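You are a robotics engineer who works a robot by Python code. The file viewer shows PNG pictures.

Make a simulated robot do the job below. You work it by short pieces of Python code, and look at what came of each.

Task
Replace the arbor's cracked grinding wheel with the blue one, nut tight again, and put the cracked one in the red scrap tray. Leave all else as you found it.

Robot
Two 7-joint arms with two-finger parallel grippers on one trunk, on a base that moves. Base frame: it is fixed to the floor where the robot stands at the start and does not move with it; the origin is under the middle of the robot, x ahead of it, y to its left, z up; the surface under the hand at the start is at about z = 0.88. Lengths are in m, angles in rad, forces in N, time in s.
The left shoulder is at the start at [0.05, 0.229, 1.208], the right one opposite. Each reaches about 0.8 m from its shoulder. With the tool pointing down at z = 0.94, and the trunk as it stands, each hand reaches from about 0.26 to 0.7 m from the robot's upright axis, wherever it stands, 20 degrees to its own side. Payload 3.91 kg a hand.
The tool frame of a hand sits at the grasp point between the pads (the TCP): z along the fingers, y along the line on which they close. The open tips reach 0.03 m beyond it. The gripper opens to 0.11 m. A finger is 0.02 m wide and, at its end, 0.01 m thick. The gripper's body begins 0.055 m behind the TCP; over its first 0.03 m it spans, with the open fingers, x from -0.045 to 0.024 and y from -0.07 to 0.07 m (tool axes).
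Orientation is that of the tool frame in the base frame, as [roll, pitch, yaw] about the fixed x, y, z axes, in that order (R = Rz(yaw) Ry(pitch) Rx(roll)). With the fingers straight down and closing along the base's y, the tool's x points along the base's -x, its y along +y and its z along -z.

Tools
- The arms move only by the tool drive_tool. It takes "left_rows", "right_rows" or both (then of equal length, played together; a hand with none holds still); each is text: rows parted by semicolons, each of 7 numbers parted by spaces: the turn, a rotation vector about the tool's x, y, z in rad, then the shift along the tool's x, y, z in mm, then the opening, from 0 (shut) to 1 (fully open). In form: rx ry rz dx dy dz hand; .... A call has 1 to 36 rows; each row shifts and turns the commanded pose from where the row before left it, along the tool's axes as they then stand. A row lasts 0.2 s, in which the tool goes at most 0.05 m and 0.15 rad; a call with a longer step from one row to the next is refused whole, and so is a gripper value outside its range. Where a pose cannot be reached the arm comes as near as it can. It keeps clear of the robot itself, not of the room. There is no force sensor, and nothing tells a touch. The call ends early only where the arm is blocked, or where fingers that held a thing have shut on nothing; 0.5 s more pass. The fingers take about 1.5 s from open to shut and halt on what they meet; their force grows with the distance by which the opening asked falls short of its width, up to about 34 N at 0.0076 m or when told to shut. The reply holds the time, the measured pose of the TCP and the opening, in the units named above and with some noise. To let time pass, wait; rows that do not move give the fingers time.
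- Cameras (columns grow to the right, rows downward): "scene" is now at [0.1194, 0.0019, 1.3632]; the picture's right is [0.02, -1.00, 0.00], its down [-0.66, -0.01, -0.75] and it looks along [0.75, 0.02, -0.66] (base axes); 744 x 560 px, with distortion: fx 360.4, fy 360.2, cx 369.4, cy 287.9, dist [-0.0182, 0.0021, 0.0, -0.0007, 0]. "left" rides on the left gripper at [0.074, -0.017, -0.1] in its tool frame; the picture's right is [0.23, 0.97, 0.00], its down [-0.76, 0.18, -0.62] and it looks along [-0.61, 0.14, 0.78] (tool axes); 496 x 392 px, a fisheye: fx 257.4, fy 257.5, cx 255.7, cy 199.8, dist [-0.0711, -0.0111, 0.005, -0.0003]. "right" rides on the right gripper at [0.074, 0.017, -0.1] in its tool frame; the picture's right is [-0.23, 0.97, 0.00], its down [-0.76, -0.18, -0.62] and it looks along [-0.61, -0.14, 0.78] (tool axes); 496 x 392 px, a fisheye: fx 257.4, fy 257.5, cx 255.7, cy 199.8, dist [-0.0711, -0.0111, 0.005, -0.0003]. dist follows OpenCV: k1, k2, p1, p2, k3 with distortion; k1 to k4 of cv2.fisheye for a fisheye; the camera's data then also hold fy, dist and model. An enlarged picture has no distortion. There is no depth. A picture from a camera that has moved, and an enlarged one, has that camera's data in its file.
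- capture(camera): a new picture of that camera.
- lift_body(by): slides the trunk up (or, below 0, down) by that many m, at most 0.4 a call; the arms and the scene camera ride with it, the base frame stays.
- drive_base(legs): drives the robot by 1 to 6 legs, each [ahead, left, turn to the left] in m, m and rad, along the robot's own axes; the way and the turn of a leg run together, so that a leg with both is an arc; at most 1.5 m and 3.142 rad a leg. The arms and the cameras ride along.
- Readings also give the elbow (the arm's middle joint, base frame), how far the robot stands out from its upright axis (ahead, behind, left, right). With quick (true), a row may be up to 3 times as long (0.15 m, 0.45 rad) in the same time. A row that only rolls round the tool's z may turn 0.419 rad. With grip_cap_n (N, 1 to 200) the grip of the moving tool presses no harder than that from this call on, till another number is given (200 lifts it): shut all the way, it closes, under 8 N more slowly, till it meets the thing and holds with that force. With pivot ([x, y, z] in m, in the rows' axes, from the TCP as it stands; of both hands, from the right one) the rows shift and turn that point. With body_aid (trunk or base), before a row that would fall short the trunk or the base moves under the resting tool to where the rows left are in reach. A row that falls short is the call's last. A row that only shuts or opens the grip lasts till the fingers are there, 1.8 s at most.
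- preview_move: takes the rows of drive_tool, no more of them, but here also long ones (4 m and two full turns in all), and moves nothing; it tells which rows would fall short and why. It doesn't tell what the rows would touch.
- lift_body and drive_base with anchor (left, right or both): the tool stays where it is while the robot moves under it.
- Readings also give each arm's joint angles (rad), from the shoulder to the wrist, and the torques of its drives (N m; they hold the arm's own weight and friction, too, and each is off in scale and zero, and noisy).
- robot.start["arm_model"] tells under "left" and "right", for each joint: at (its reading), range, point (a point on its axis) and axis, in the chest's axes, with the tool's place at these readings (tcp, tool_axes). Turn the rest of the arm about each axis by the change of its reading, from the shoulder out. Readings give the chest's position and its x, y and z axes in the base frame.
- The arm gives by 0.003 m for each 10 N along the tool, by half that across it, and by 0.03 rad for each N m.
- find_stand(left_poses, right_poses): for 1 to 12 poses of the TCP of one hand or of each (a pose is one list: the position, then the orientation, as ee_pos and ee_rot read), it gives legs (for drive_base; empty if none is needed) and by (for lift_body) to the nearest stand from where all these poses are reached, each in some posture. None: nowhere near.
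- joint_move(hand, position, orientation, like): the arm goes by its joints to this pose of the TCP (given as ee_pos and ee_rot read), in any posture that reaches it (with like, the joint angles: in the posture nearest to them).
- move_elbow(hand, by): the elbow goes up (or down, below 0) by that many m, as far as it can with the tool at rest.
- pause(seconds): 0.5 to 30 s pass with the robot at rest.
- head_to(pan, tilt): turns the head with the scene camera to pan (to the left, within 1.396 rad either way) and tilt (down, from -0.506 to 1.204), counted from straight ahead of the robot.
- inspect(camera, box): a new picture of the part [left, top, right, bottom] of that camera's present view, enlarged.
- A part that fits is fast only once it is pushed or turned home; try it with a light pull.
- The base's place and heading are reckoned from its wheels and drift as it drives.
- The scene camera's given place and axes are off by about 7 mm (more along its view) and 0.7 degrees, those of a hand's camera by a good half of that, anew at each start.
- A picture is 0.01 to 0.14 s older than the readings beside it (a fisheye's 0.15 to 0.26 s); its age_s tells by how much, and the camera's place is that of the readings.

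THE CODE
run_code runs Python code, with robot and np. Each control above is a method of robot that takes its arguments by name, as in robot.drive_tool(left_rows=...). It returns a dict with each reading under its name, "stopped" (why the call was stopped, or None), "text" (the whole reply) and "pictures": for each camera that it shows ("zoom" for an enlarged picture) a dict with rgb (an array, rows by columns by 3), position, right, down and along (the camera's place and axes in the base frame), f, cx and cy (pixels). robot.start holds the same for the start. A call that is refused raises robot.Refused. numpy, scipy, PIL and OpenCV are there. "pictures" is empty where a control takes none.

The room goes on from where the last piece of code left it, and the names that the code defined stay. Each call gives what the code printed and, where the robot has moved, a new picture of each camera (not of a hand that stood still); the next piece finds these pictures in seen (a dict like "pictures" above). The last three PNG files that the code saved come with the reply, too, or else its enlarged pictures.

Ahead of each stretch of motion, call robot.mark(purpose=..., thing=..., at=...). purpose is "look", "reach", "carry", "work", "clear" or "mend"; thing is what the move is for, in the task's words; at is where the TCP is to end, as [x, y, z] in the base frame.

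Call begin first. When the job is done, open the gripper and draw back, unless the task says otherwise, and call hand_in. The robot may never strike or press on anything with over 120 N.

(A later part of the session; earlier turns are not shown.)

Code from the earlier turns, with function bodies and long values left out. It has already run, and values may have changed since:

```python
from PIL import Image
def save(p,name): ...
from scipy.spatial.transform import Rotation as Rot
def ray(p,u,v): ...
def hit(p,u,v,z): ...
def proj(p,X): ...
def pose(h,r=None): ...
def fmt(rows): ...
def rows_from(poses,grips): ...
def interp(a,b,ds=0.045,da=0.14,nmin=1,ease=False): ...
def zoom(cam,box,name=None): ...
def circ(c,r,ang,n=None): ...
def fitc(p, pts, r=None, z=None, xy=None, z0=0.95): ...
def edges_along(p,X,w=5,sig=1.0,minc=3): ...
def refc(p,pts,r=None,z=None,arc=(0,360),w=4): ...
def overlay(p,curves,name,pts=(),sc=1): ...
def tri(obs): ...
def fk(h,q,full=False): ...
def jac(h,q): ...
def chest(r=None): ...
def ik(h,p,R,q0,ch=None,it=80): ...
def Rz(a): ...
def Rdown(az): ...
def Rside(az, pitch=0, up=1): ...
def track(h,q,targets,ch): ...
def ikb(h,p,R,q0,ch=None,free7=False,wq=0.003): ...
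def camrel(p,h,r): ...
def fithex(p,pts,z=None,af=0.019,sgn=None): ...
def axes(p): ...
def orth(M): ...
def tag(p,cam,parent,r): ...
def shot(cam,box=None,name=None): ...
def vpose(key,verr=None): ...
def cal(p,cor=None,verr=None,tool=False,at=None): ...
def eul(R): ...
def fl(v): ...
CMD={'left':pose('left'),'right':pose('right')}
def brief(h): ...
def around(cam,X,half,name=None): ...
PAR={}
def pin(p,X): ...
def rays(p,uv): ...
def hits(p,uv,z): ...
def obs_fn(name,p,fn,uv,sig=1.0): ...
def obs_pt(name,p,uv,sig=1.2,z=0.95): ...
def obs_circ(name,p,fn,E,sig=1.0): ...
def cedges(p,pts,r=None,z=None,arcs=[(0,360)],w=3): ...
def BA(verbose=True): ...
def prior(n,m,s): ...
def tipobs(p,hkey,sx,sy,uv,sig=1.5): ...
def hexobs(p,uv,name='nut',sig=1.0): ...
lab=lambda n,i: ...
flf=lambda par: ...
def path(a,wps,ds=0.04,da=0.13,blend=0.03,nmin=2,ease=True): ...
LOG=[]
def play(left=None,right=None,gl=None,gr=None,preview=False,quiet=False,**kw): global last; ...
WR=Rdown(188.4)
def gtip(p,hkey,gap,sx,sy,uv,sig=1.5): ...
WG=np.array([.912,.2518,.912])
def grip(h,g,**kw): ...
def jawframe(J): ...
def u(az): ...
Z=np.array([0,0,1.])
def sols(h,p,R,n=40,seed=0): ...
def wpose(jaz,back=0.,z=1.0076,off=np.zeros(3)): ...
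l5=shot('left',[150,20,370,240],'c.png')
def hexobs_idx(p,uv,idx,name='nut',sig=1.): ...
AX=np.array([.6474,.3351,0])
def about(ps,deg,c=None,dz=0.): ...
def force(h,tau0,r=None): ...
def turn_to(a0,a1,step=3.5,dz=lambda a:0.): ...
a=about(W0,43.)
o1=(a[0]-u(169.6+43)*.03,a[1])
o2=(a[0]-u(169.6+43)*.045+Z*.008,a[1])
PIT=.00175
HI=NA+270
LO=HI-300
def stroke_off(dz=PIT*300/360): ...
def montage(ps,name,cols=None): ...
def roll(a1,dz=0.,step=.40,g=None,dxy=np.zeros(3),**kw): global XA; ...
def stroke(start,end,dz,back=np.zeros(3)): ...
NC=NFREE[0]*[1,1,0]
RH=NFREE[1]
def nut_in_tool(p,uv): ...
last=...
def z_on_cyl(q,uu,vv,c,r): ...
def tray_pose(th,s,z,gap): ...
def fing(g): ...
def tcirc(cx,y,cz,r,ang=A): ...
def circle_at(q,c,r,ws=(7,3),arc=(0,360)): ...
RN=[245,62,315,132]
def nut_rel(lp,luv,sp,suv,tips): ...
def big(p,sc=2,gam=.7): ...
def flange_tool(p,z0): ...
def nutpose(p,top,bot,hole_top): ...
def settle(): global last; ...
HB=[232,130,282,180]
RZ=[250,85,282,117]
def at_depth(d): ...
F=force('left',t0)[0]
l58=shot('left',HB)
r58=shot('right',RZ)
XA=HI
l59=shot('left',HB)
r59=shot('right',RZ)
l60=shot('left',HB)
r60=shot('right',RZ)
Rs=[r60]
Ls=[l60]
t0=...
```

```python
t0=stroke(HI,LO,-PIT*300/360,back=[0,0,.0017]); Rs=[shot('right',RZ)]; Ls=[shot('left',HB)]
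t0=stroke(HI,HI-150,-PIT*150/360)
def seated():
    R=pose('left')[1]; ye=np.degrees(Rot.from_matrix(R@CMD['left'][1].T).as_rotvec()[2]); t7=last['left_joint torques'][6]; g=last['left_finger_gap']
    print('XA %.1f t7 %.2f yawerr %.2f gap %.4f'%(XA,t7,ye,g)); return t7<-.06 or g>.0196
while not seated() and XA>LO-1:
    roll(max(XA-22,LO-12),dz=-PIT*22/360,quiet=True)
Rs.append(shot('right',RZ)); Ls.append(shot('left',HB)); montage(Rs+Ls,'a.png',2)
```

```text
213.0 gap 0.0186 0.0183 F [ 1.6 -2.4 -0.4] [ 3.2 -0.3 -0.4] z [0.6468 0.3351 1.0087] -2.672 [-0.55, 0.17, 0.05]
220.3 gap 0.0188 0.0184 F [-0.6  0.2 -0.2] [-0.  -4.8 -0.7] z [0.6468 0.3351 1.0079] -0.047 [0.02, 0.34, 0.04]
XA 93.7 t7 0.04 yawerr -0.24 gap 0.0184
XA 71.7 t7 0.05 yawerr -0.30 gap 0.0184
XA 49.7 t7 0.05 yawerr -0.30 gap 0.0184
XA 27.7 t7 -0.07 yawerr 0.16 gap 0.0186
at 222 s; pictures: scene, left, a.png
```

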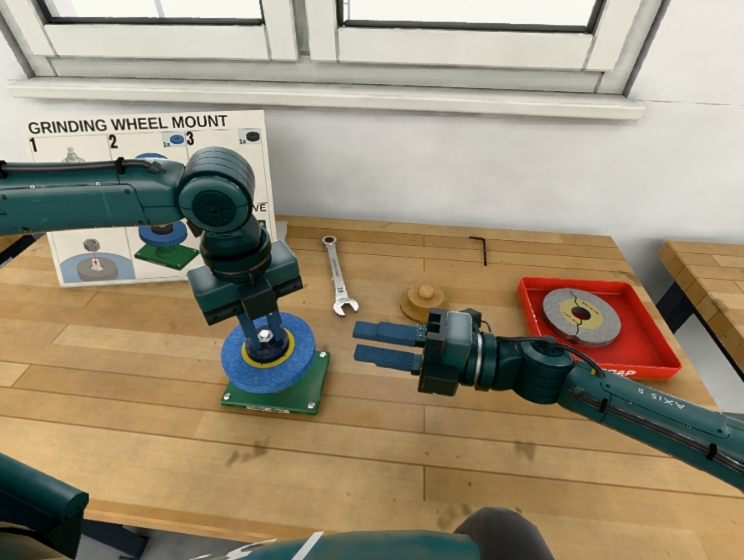

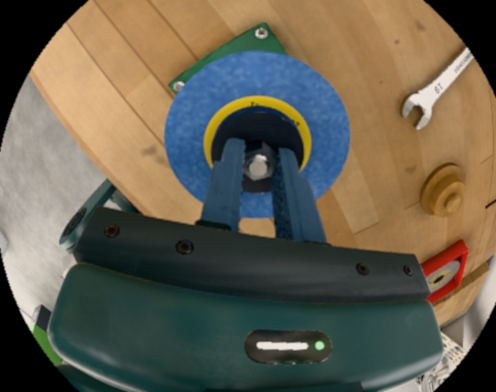

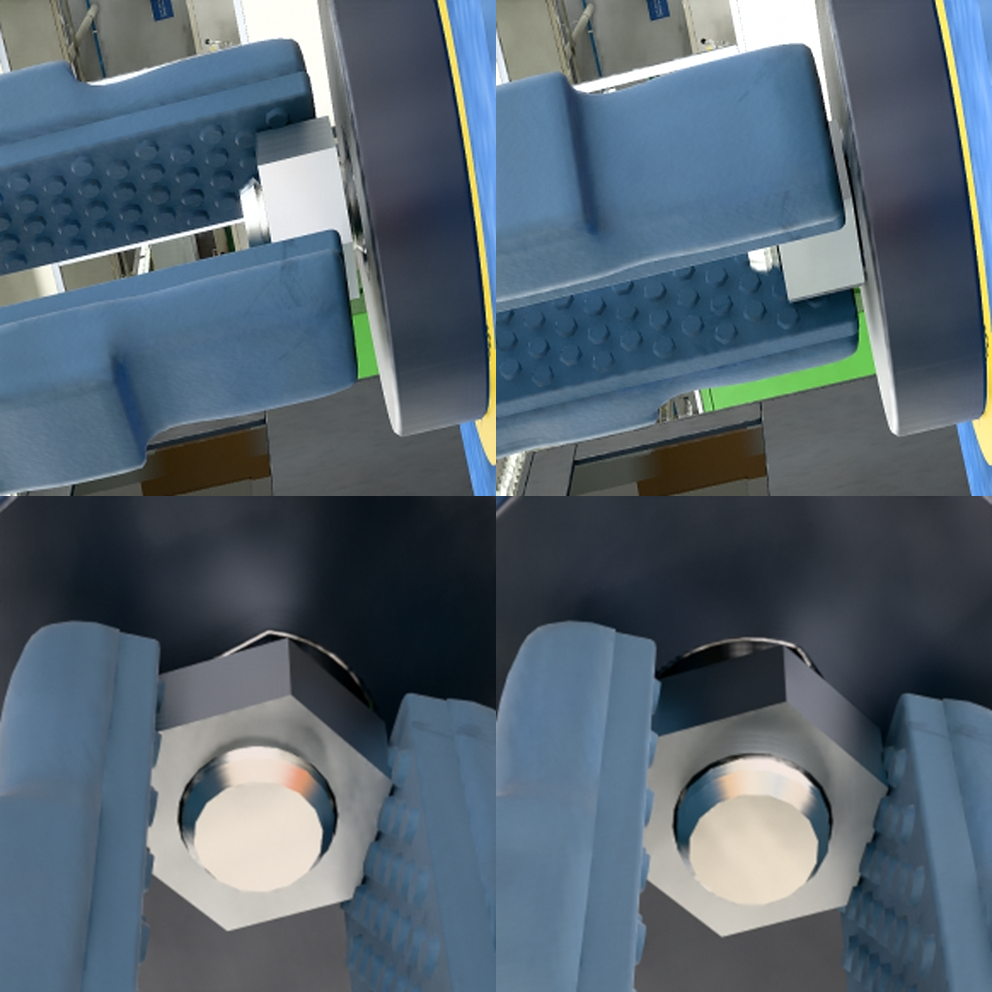

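```python
s61=shot('scene',[280,230,400,322],'c.png')
robot.mark(purpose="clear",thing="nut",at=fl(NC+Z*1.04))
grip('left',.33,quiet=True)
robot.mark(purpose="reach",thing="wrench",at=fl(WG))
Pl=path(CMD['left'],[(NC+Z*1.045,Rdown(XA)),([.76,.305,1.05],Rdown(100)),(WG+[-.03,.008,.11],Rdown(175)),(WG+Z*.03,WR)],ds=.03,da=.145,blend=.015)
print(len(Pl),play(left=Pl,preview=True)); play(left=Pl,gl=.36)
s62=shot('scene',[280,215,400,306],'a.png'); s63=around('scene',AX+Z*.984,28,'b.png'); r63=shot('right',RZ)
print(pin(cal(s62),np.array([PAR[k] for k in ('ring','G','nine')])))
```

```text
24 every row is in reach
t 228.2 stopped None left [0.9124 0.2514 0.9418] rot [-3.139, 0.001, -2.997] xaz 188.28 gap 0.0393 
  q [1.478, 0.391, -1.7, 0.648, 1.653, -1.4, 0.791] tau [14.77, -0.48, 3.88, 0.54, -0.12, 0.01, 0.12] 
  elbow [0.6612, 0.4112, 1.1785] chest [0.222, 0.2392, 1.2099] err [ 0.4 -0.4 -0.2] [-0.1387 -0.0782 -0.1155]
[[304.1753 159.612 ]
 [331.1972 284.3238]
 [378.0452 480.0009]]
at 228 s; pictures: scene, left, c.png, a.png, b.png
```

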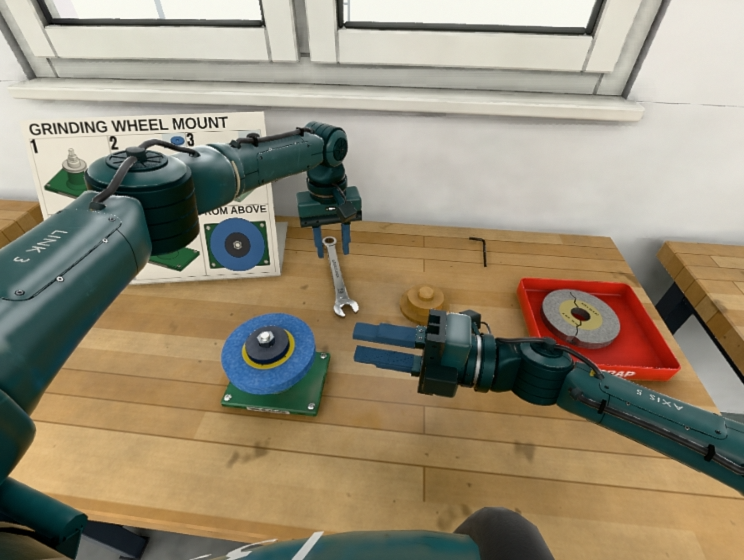

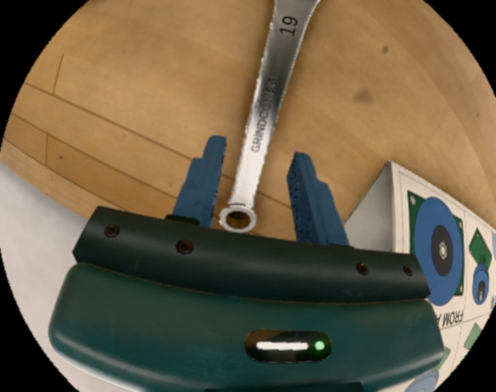

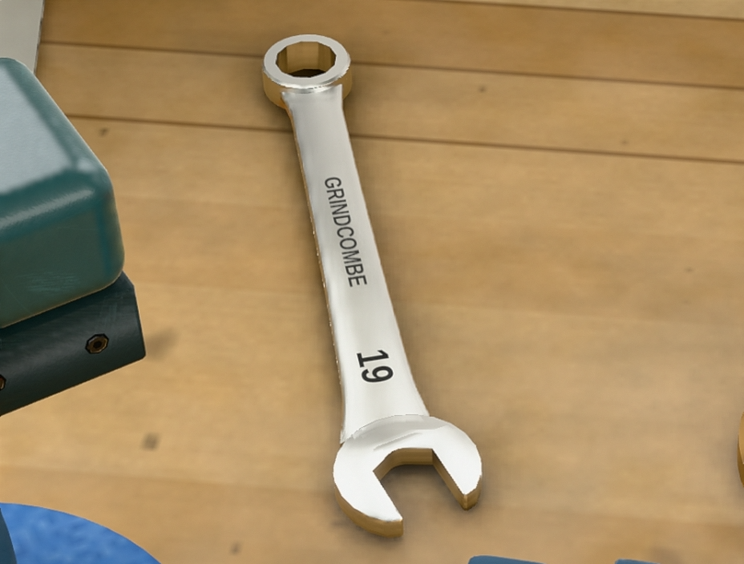

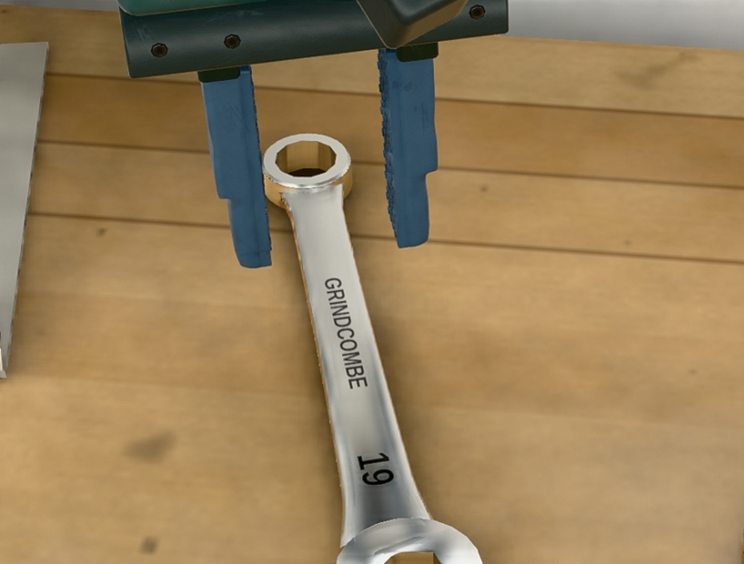

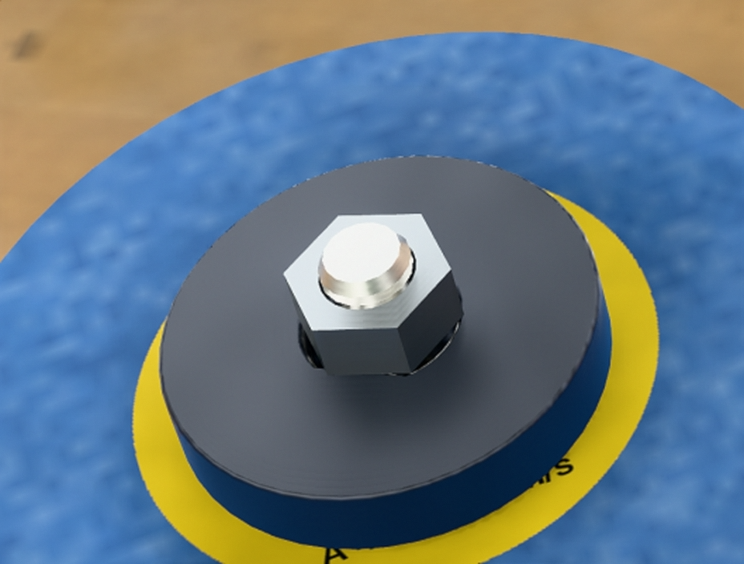

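```python
h63=fithex(cal(s63),[(284,274),(338,215),(421.5,213.5),(452,269),(397.5,328),(311,330.5)],z=.9863); print(h63); JA=h63[1]%60+180; print(JA)
play(left=path(CMD['left'],[(WG,WR)],ds=.025),quiet=True); grip('left',0,grip_cap_n=200)
pre=wpose(JA,.034,1.010)
robot.mark(purpose="carry",thing="wrench to the nut",at=fl(wpose(JA,0,1.01)[0]))
Pl=path(CMD['left'],[(WG+[0,0,.06],WR),(pre[0]+[.025,-.015,.02],pre[1]),pre],ds=.025,da=.08)
play(left=Pl+[pre])
s64=around('scene',[.660,.343,.984],34,'a.png'); r64=shot('right',[232,40,302,110],'b.png'); l64=shot('left',[150,20,370,240]); montage([l5,l64],'c.png')
```

```text
(array([0.6477, 0.335 , 0.011 ]), np.float64(88.07904794883856), np.float64(0.4790279929084002))
208.07904794883856
t 230.0 stopped None left [0.9127 0.2522 0.9114] rot [-3.14, -0.001, -2.998] xaz 188.23 gap 0.0185 
  q [1.421, 0.361, -1.691, 0.586, 1.637, -1.354, 0.759] tau [15.06, -0.65, 3.54, 0.29, -0.02, -0.11, 0.07] 
  elbow [0.6604, 0.4044, 1.1626] chest [0.222, 0.2392, 1.2099] err [ 0.7  0.4 -0.6] [-0.0986  0.0435 -0.1727]
t 232.9 stopped None left [0.8076 0.3839 1.0107] rot [3.139, -0.001, -2.919] xaz 192.75 gap 0.0185 
  q [1.67, 1.058, -1.731, 1.593, 1.618, -1.499, 1.141] tau [10.36, -1.72, 7.39, 0.28, 0.1, -0.21, 0.04] 
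  elbow [0.6121, 0.6087, 1.2239] chest [0.2225, 0.2388, 1.2081] err [1.2904 0.2226 0.7   ] [0.1323 0.0885 0.1251]
at 233 s; pictures: scene, left, a.png, b.png, c.png
```

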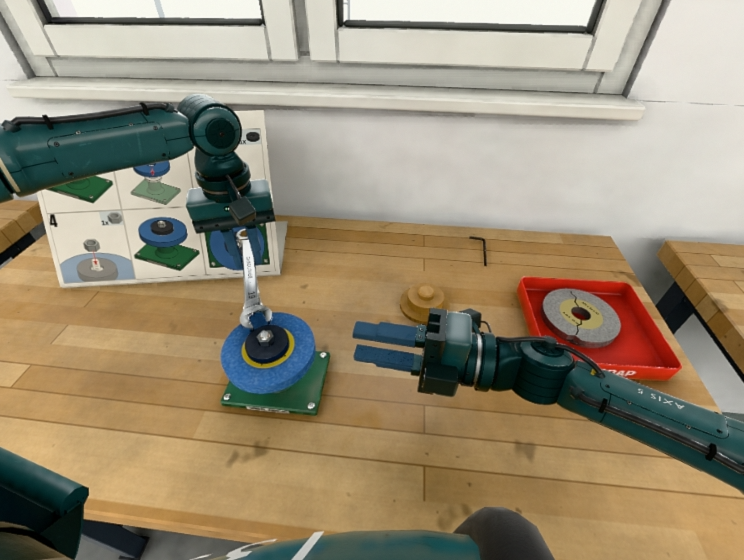

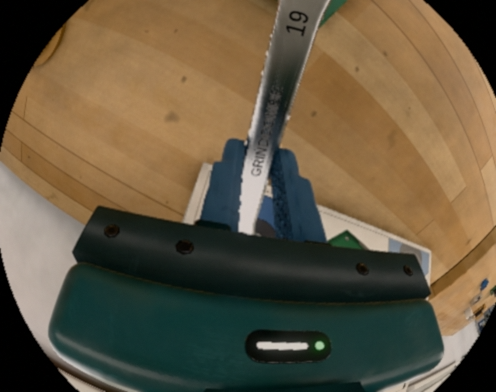

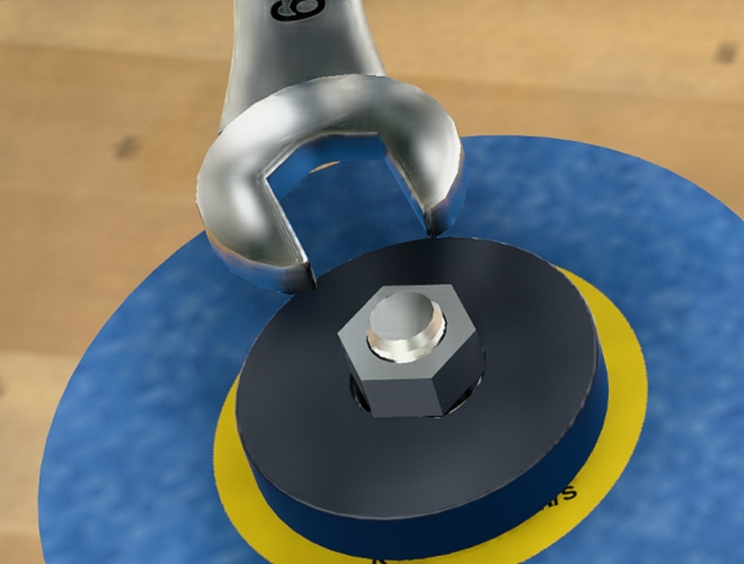

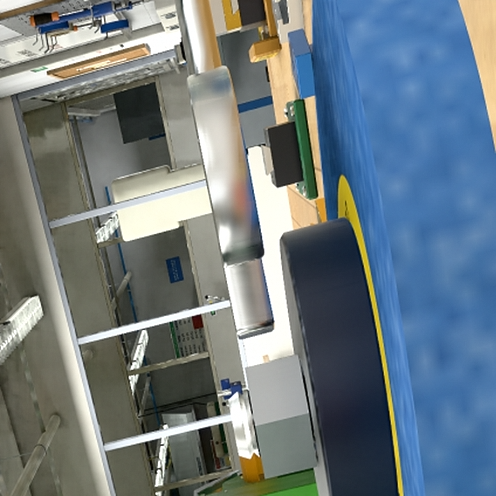

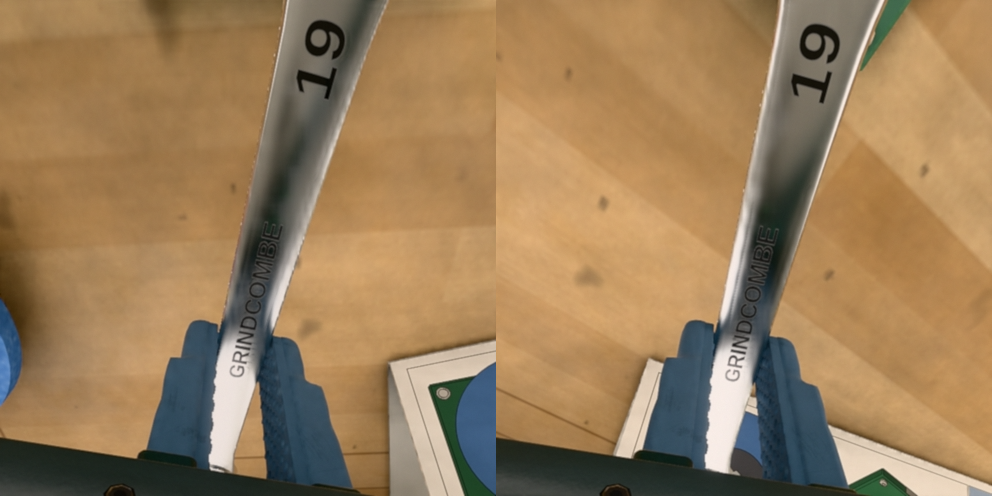

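```python
qs,qr=cal(s64),cal(r64)
ta=tri([(qs,305,264),(qr,238,337)]); tb=tri([(qs,427,210),(qr,222,264)]); nz=z_on_cyl(qr,254,425,AX,.0105)[2]; print(ta,tb,nz)
zj=(ta[0][2]+tb[0][2])/2-nz+.9863
hn=fithex(qs,[(338,333),(382.5,286),(451,284.5),(476,330),(431.5,378),(360,380)],z=.9863); print(hn,zj)
J={k:hit(qs,*uv,zj) for k,uv in dict(t1=(305,264),t2=(427,210),b1=(264,179),b2=(378,133)).items()}
c,d=jawframe(J); print(c,np.degrees(np.arctan2(d[1],d[0]))%360)
nc=np.r_[hn[0][:2],zj]; lat=u(JA+90); dl=(nc-np.mean(list(J.values()),0))@lat; da=(nc-c)@u(JA); dzj=.9853-zj; print(dl,da,dzj)
assert abs(dl)<.003 and .03<da<.04 and abs(dzj)<.004
p=CMD['left'][0]+lat*dl+Z*dzj; R=CMD['left'][1]; tau0=np.array(last['left_joint torques'])
robot.mark(purpose="work",thing="wrench onto the nut",at=fl(p+u(JA)*da))
play(left=path(CMD['left'],[(p+u(JA)*.006,R),(p+u(JA)*da,R)],ds=.008,blend=.002))
s65=around('scene',[.655,.333,.984],34,'a.png'); r65=shot('right',[232,50,302,120],'b.png')
```

```text
(array([0.6624, 0.3535, 0.9861]), [0.49, 0.49]) (array([0.6733, 0.3353, 0.9862]), [0.07, 0.07]) 0.9857630748054264
(array([0.6477, 0.335 , 0.011 ]), np.float64(87.9651769463017), np.float64(0.3614652672154039)) 0.9867153578760762
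[0.6798 0.3509 0.9867] 208.966742702169
-0.0011406358190069895 0.03571805828446379 -0.001415357876076273
t 234.5 stopped None left [0.7749 0.3679 1.0082] rot [3.139, 0.001, -2.921] xaz 192.64 gap 0.0185 
  q [1.665, 1.08, -1.723, 1.733, 1.602, -1.499, 1.258] tau [10.29, -1.02, 7.42, 0.63, 0.05, 0.0, 0.15] 
  elbow [0.6051, 0.614, 1.2206] chest [0.2224, 0.2388, 1.2081] err [ 0.6413  0.0283 -0.3846] [ 0.1575 -0.0234  0.0106]
at 235 s; pictures: scene, left, a.png, b.png
```

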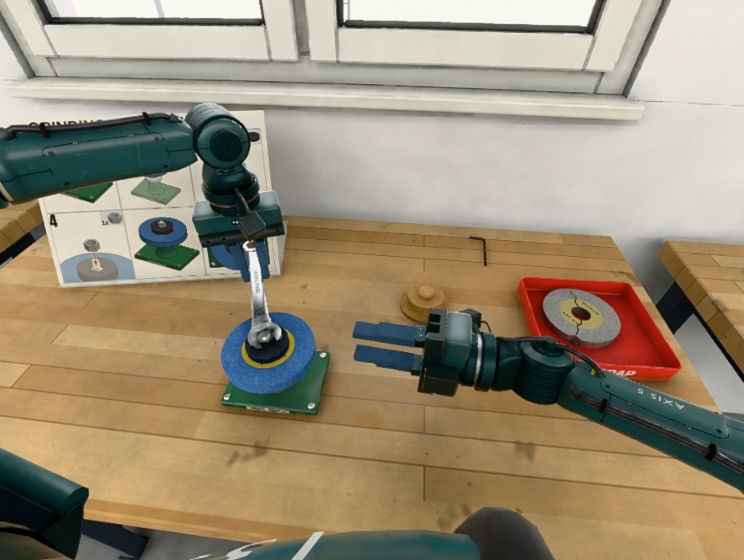

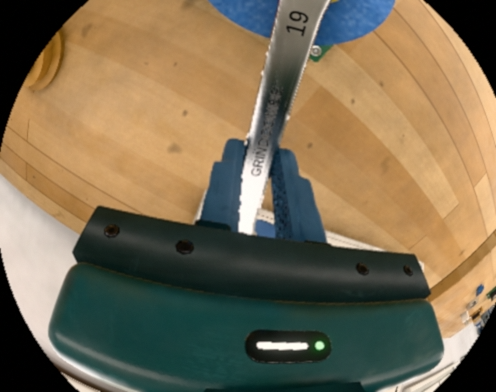

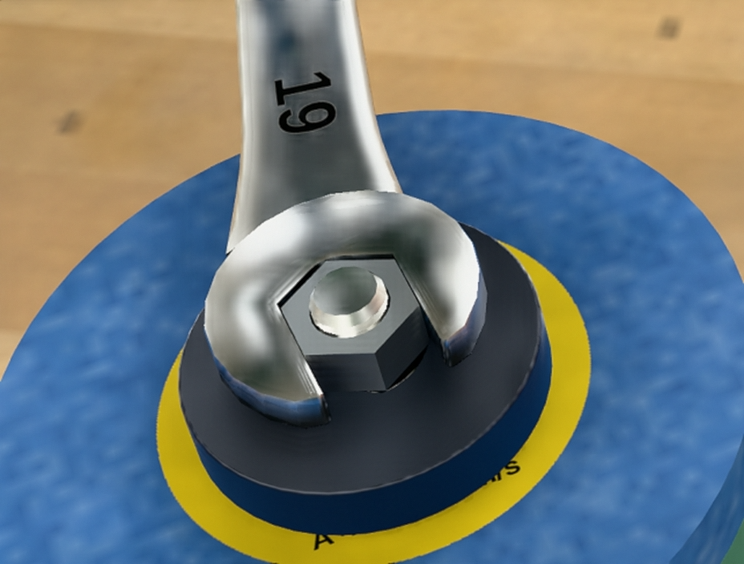

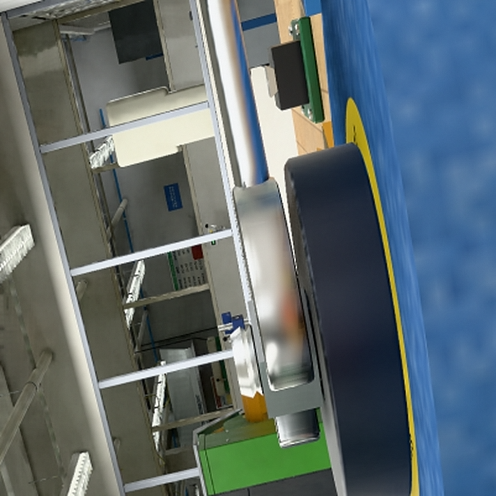

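```python
W0=CMD['left']; tauA=np.array(last['left_joint torques']); tauA[6]=.08; tauB=np.array([11.94,-0.9,7.27,0.6,0.05,-0.2,0.08])
robot.mark(purpose="work",thing="tighten the nut with the wrench",at=fl(about(W0,-44)[0]))
ang=0
for a1 in [-18,-27,-33,-38,-41,-43]:
    tau0=tauA+(tauB-tauA)*(-a1/38.5); t7=turn_to(ang,a1,step=3)+.02; ang=a1
    if abs(t7)>.45 or last['stopped']: break
s66=around('scene',[.655,.333,.984],34,'a.png'); l66=shot('left',[150,20,370,240],'b.png')
```

```text
-18 F [ 1.5 -7.3 -0.1] t7 -0.24 T -1.26 err tool [-0.3  1.2  0.9] yaw err 0.81 0.0185
-27 F [ 0.2 -9.6 -0.9] t7 -0.34 T -1.65 err tool [-0.7  2.9  1. ] yaw err 0.93 0.0185
-33 F [ -2.2 -14.7  -2. ] t7 -0.73 T -2.75 err tool [0.5 7.7 1.1] yaw err 1.89 0.019
at 238 s; pictures: scene, left, a.png, b.png
```

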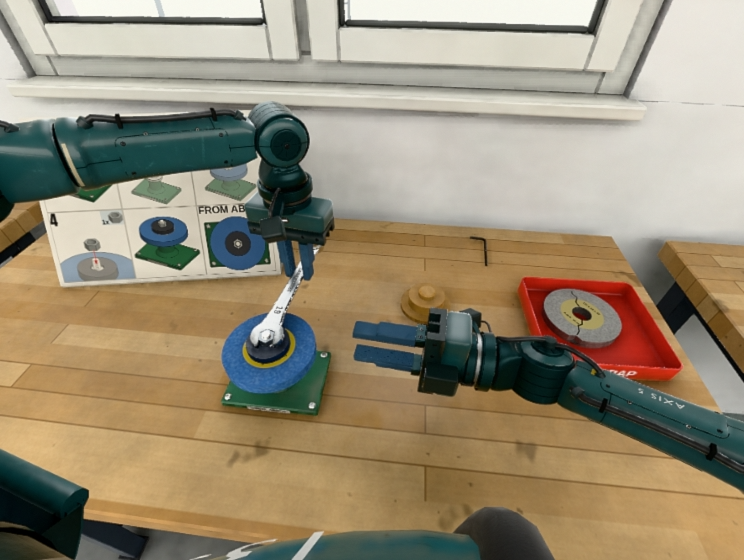

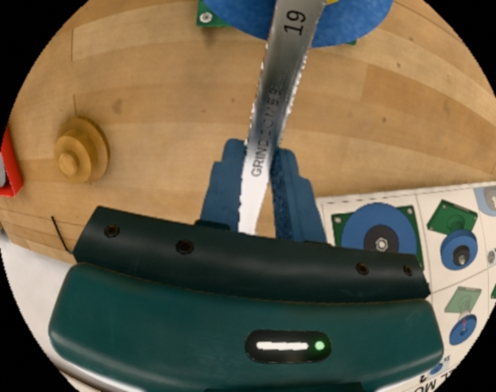

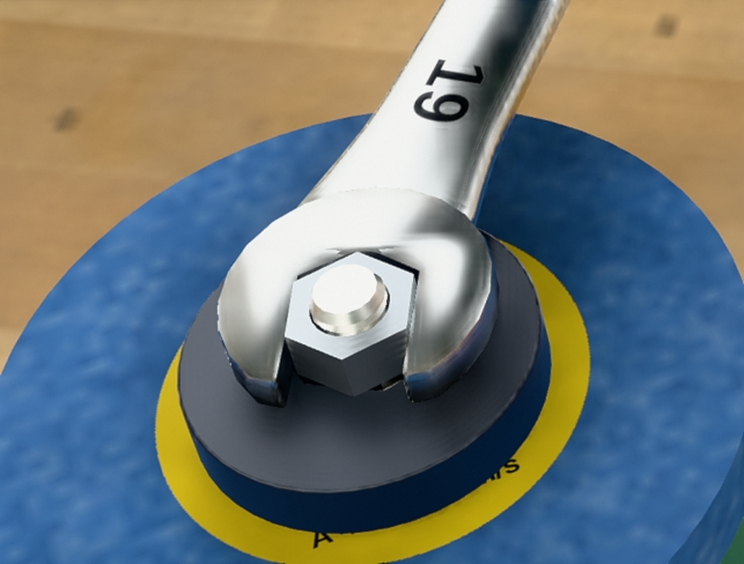

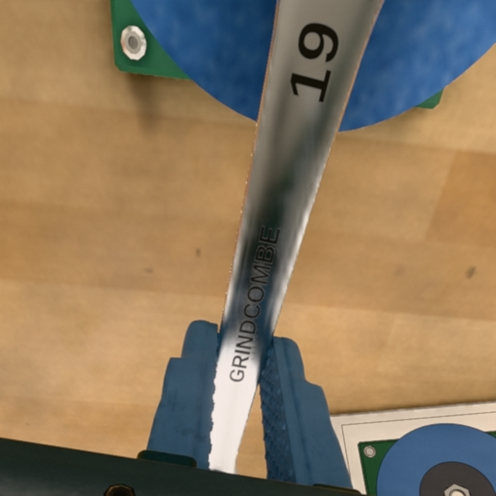

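```python
print(fithex(cal(s66),[(284,333),(292,281),(359,252),(413,274),(408,327),(341,360)],z=.9863))
for r,c in LOG[-3:]:
    P=np.array(r['left_ee_pos']); print(np.degrees(np.arctan2(*(P-AX)[1::-1])),np.degrees(np.arctan2(*(c['left'][0]-AX)[1::-1])),r['left_joint torques'])
print(np.degrees(np.arctan2(*(W0[0]-AX)[1::-1])))
```

```text
(array([0.6478, 0.3351, 0.011 ]), np.float64(120.915033541644), np.float64(1.1122149378285693))
-3.0104953979512996 -3.5153339104167634 [11.54, -4.1, 8.79, 1.63, 0.59, 1.15, -0.24]
-11.28436541658596 -12.515333910416759 [11.4, -5.2, 8.93, 2.35, 0.81, 1.41, -0.34]
-15.128570436584685 -18.515333910416768 [11.31, -7.83, 9.74, 4.08, 1.49, 2.41, -0.73]
14.48466608958323
at 238 s; pictures: none, as the robot has not moved
```

```python
tau0=tauA+(tauB-tauA)*(27.7/38.5); turn_to(ang,-27.7,step=2); ang=-27.7
assert abs(last['left_joint torques'][6]-.08)<.15
a=CMD['left']; o1=(a[0]-u(180.9)*.03,a[1]); o2=(a[0]-u(180.9)*.045+Z*.008,a[1])
Pl=path(a,[o1,o2,(WG+[-.01,.005,.085],WR),(WG+[0,0,.03],WR),(WG+[0,0,.008],WR)],ds=.022,da=.1,blend=.015); Pl+=path(Pl[-1],[(WG+Z*.0003,WR)],ease=False)
robot.mark(purpose="carry",thing="wrench back to its place",at=fl(WG))
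play(left=Pl)
s67=shot('scene',[280,230,400,322],'a.png'); s68=around('scene',AX+Z*.984,28,'b.png'); r68=shot('right',RN,'c.png')
```

```text
-27.7 F [-0.5 -0.8 -0.4] t7 0.23 T 0.03 err tool [-0.4 -1.3 -0.1] yaw err -0.26 0.0188
Traceback (most recent call last):
  File "code82", line 3, in <module>
    assert abs(last['left_joint torques'][6]-.08)<.15
           ^^^^^^^^^^^^^^^^^^^^^^^^^^^^^^^^^^^^^^^^^^
AssertionError
at 239 s; pictures: scene, left
```

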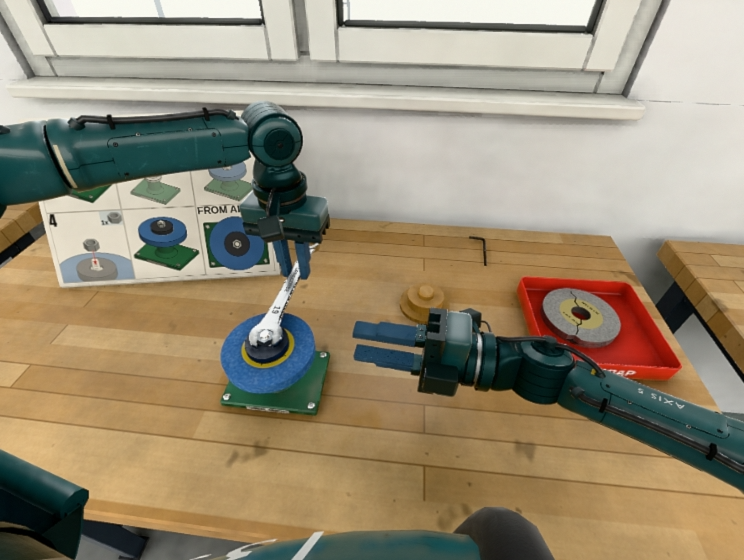

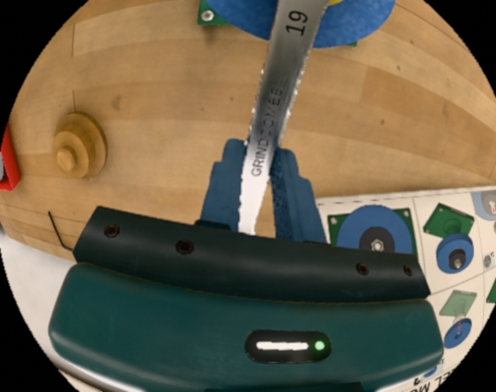

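```python
s69=around('scene',AX+Z*.984,22,'a.png')
```

```text
at 239 s; pictures: a.png
```

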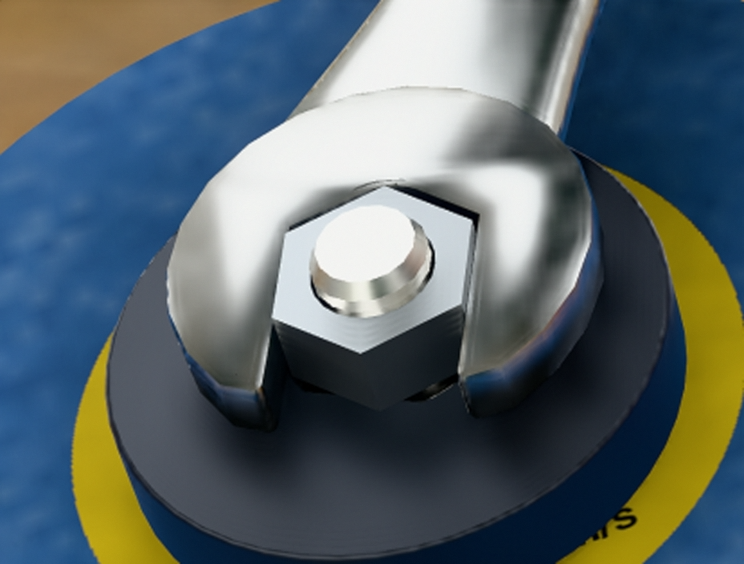

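```python
hn=fithex(cal(s69),[(273,318),(286,232),(385,186),(470,221),(462,305),(360,353)],z=.9863); print(hn)
assert hn[1]%60<3.0
a=about(W0,-28.1); o1=(a[0]-u(181.3)*.03,a[1]); o2=(a[0]-u(181.3)*.045+Z*.008,a[1])
Pl=path(a,[o1,o2,(WG+[-.01,.005,.085],WR),(WG+[0,0,.03],WR),(WG+[0,0,.008],WR)],ds=.022,da=.1,blend=.015); Pl+=path(Pl[-1],[(WG+Z*.0003,WR)],ease=False)
robot.mark(purpose="carry",thing="wrench back to its place",at=fl(WG))
play(left=Pl)
s67=shot('scene',[280,230,400,322],'a.png'); s68=around('scene',AX+Z*.984,28,'b.png'); r68=shot('right',RN,'c.png')
```

```text
(array([0.6475, 0.335 , 0.0109]), np.float64(121.38360100773511), np.float64(0.8679574877199341))
t 242.3 stopped None left [0.9112 0.251  0.9111] rot [3.14, -0.005, -2.996] xaz 188.34 gap 0.0188 
  q [1.433, 0.358, -1.714, 0.585, 1.662, -1.361, 0.759] tau [15.72, -0.08, 3.83, 0.37, -0.06, -0.04, 0.09] 
  elbow [0.6621, 0.4052, 1.1654] chest [0.2221, 0.2399, 1.2068] err [-0.8 -0.8 -1.2] [ 0.0486  0.2967 -0.0584]
at 242 s; pictures: scene, left, a.png, b.png, c.png
```

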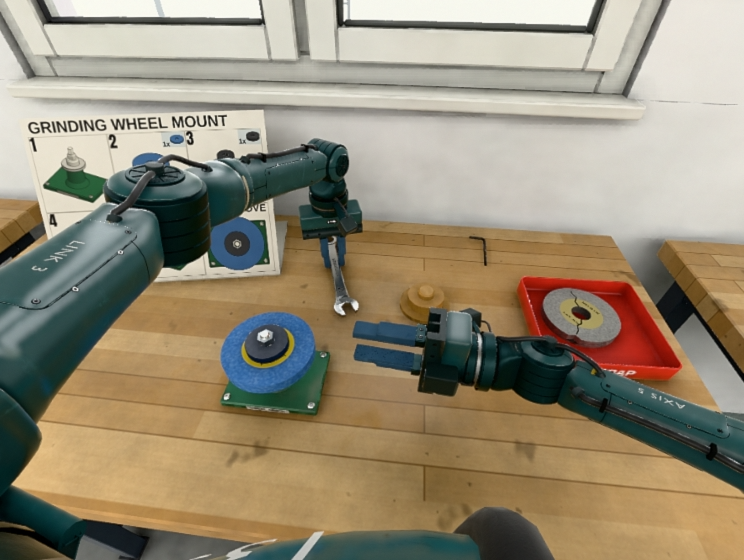

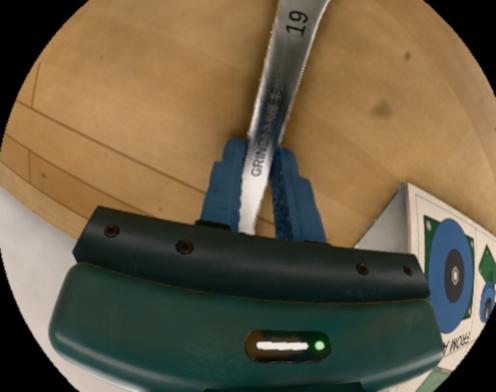

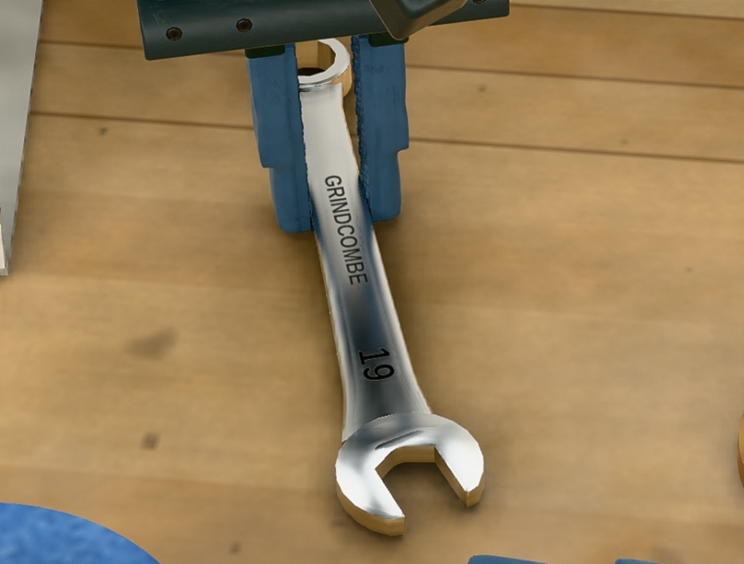

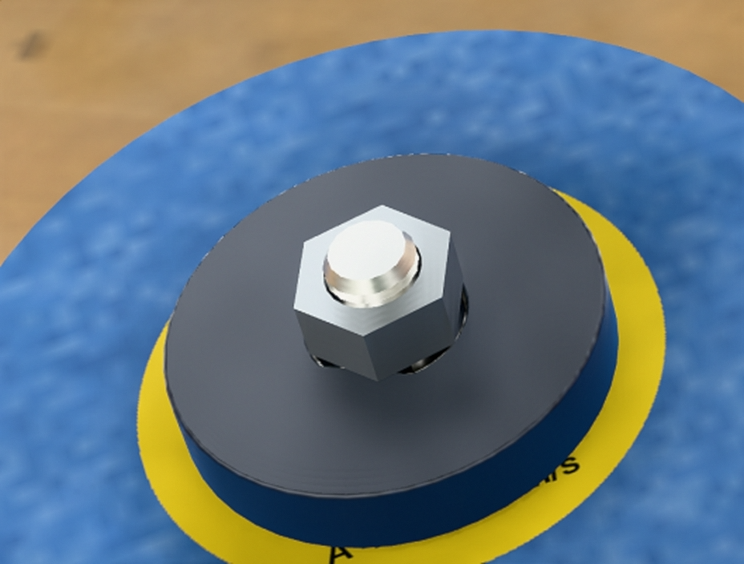

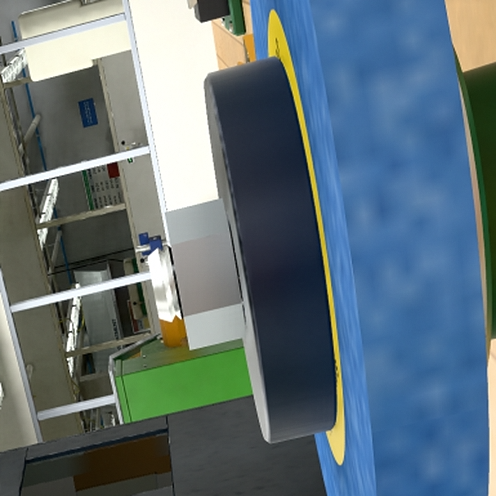

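```python
LE=(np.array([.76,.40,1.13]),WR); RE=(np.array([.56,.04,1.09]),Rside(70,0,-1))
robot.mark(purpose="clear",thing="wrench",at=fl(LE[0]))
grip('left',.36,quiet=True)
Pl=path(CMD['left'],[(WG+Z*.06,WR),([.84,.28,1.08],WR),LE],ds=.032); Pr=path(CMD['right'],[RE],ds=.02)
print(play(left=Pl,right=Pr,preview=True)); play(left=Pl,right=Pr,gl=[.36,.36,.36,.5,.7,1],gr=1); settle()
f1=shot('scene',[200,215,700,430],'a.png'); f2=around('scene',AX+Z*.984,28,'b.png')
```

```text
every row is in reach
t 246.0 stopped None left [0.76   0.4002 1.1304] rot [3.139, -0.001, -2.996] xaz 188.34 gap 0.1101 
  q [1.887, 1.155, -1.616, 1.752, 1.742, -1.787, 1.147] tau [8.74, -3.72, 6.38, -0.32, 0.02, -0.17, 0.06] 
  elbow [0.588, 0.6352, 1.2534] chest [0.2211, 0.2388, 1.2085] err [-0.   0.2  0.4] [ 0.1386  0.0783 -0.0582]
t 246.0 stopped None right [0.5597 0.0388 1.089 ] rot [-1.567, 0.002, -0.351] xaz 339.89 gap 0.1099 
  q [1.082, 1.014, -1.382, 1.988, -0.18, 0.648, -0.178] tau [8.97, 0.7, 6.94, 3.85, 0.46, 0.19, 0.07] 
  elbow [0.2327, -0.2822, 1.126] chest [0.2211, 0.2388, 1.2085] err [-0.3 -1.2 -1. ] [ 0.2436  0.0331 -0.111 ]
at 247 s; pictures: scene, right, left, a.png, b.png
```

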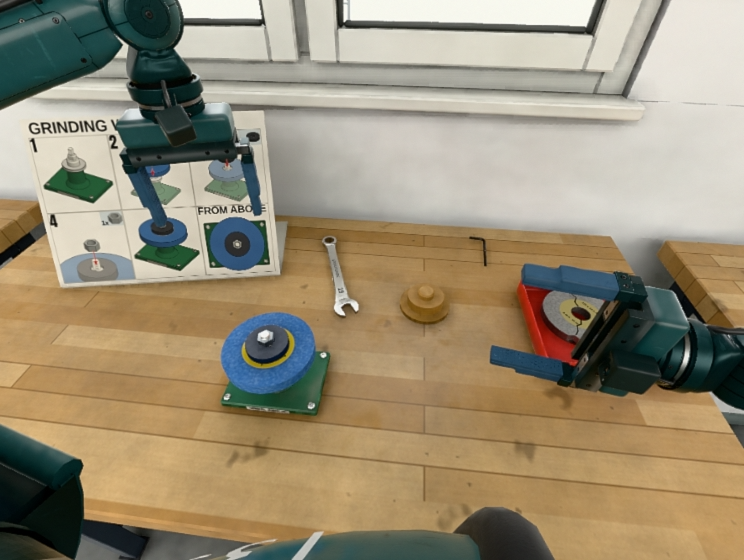

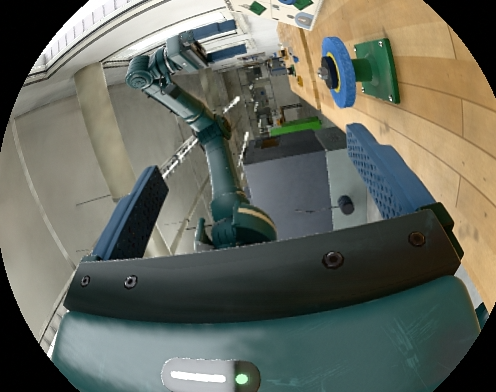

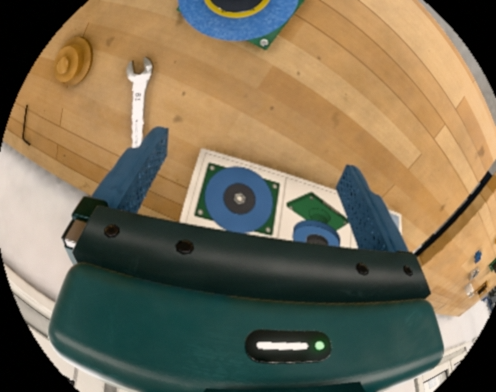

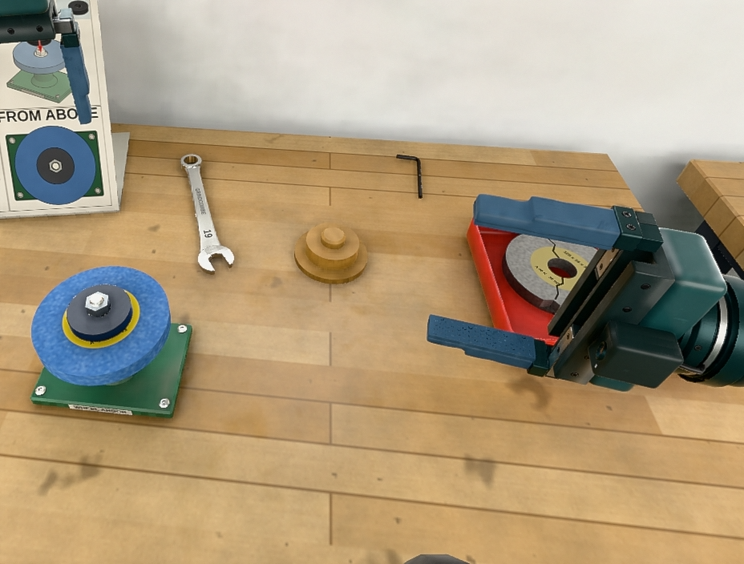

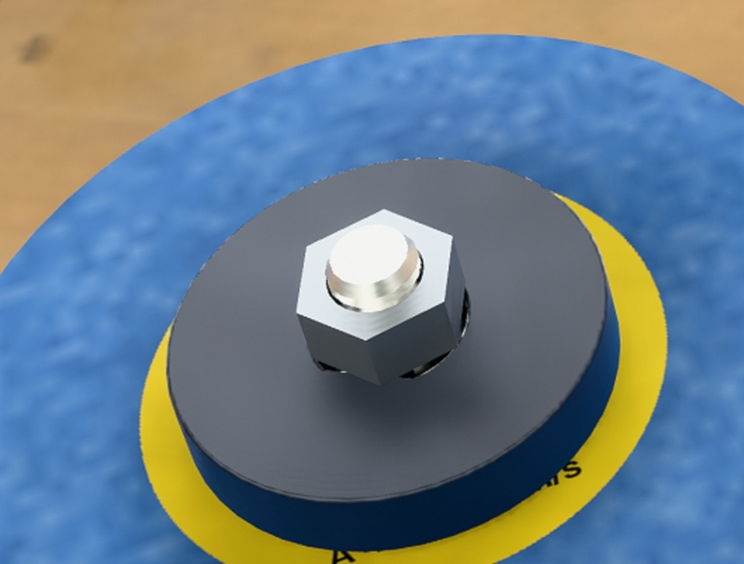

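Request:
hand_in()

```text
Handed in.
```

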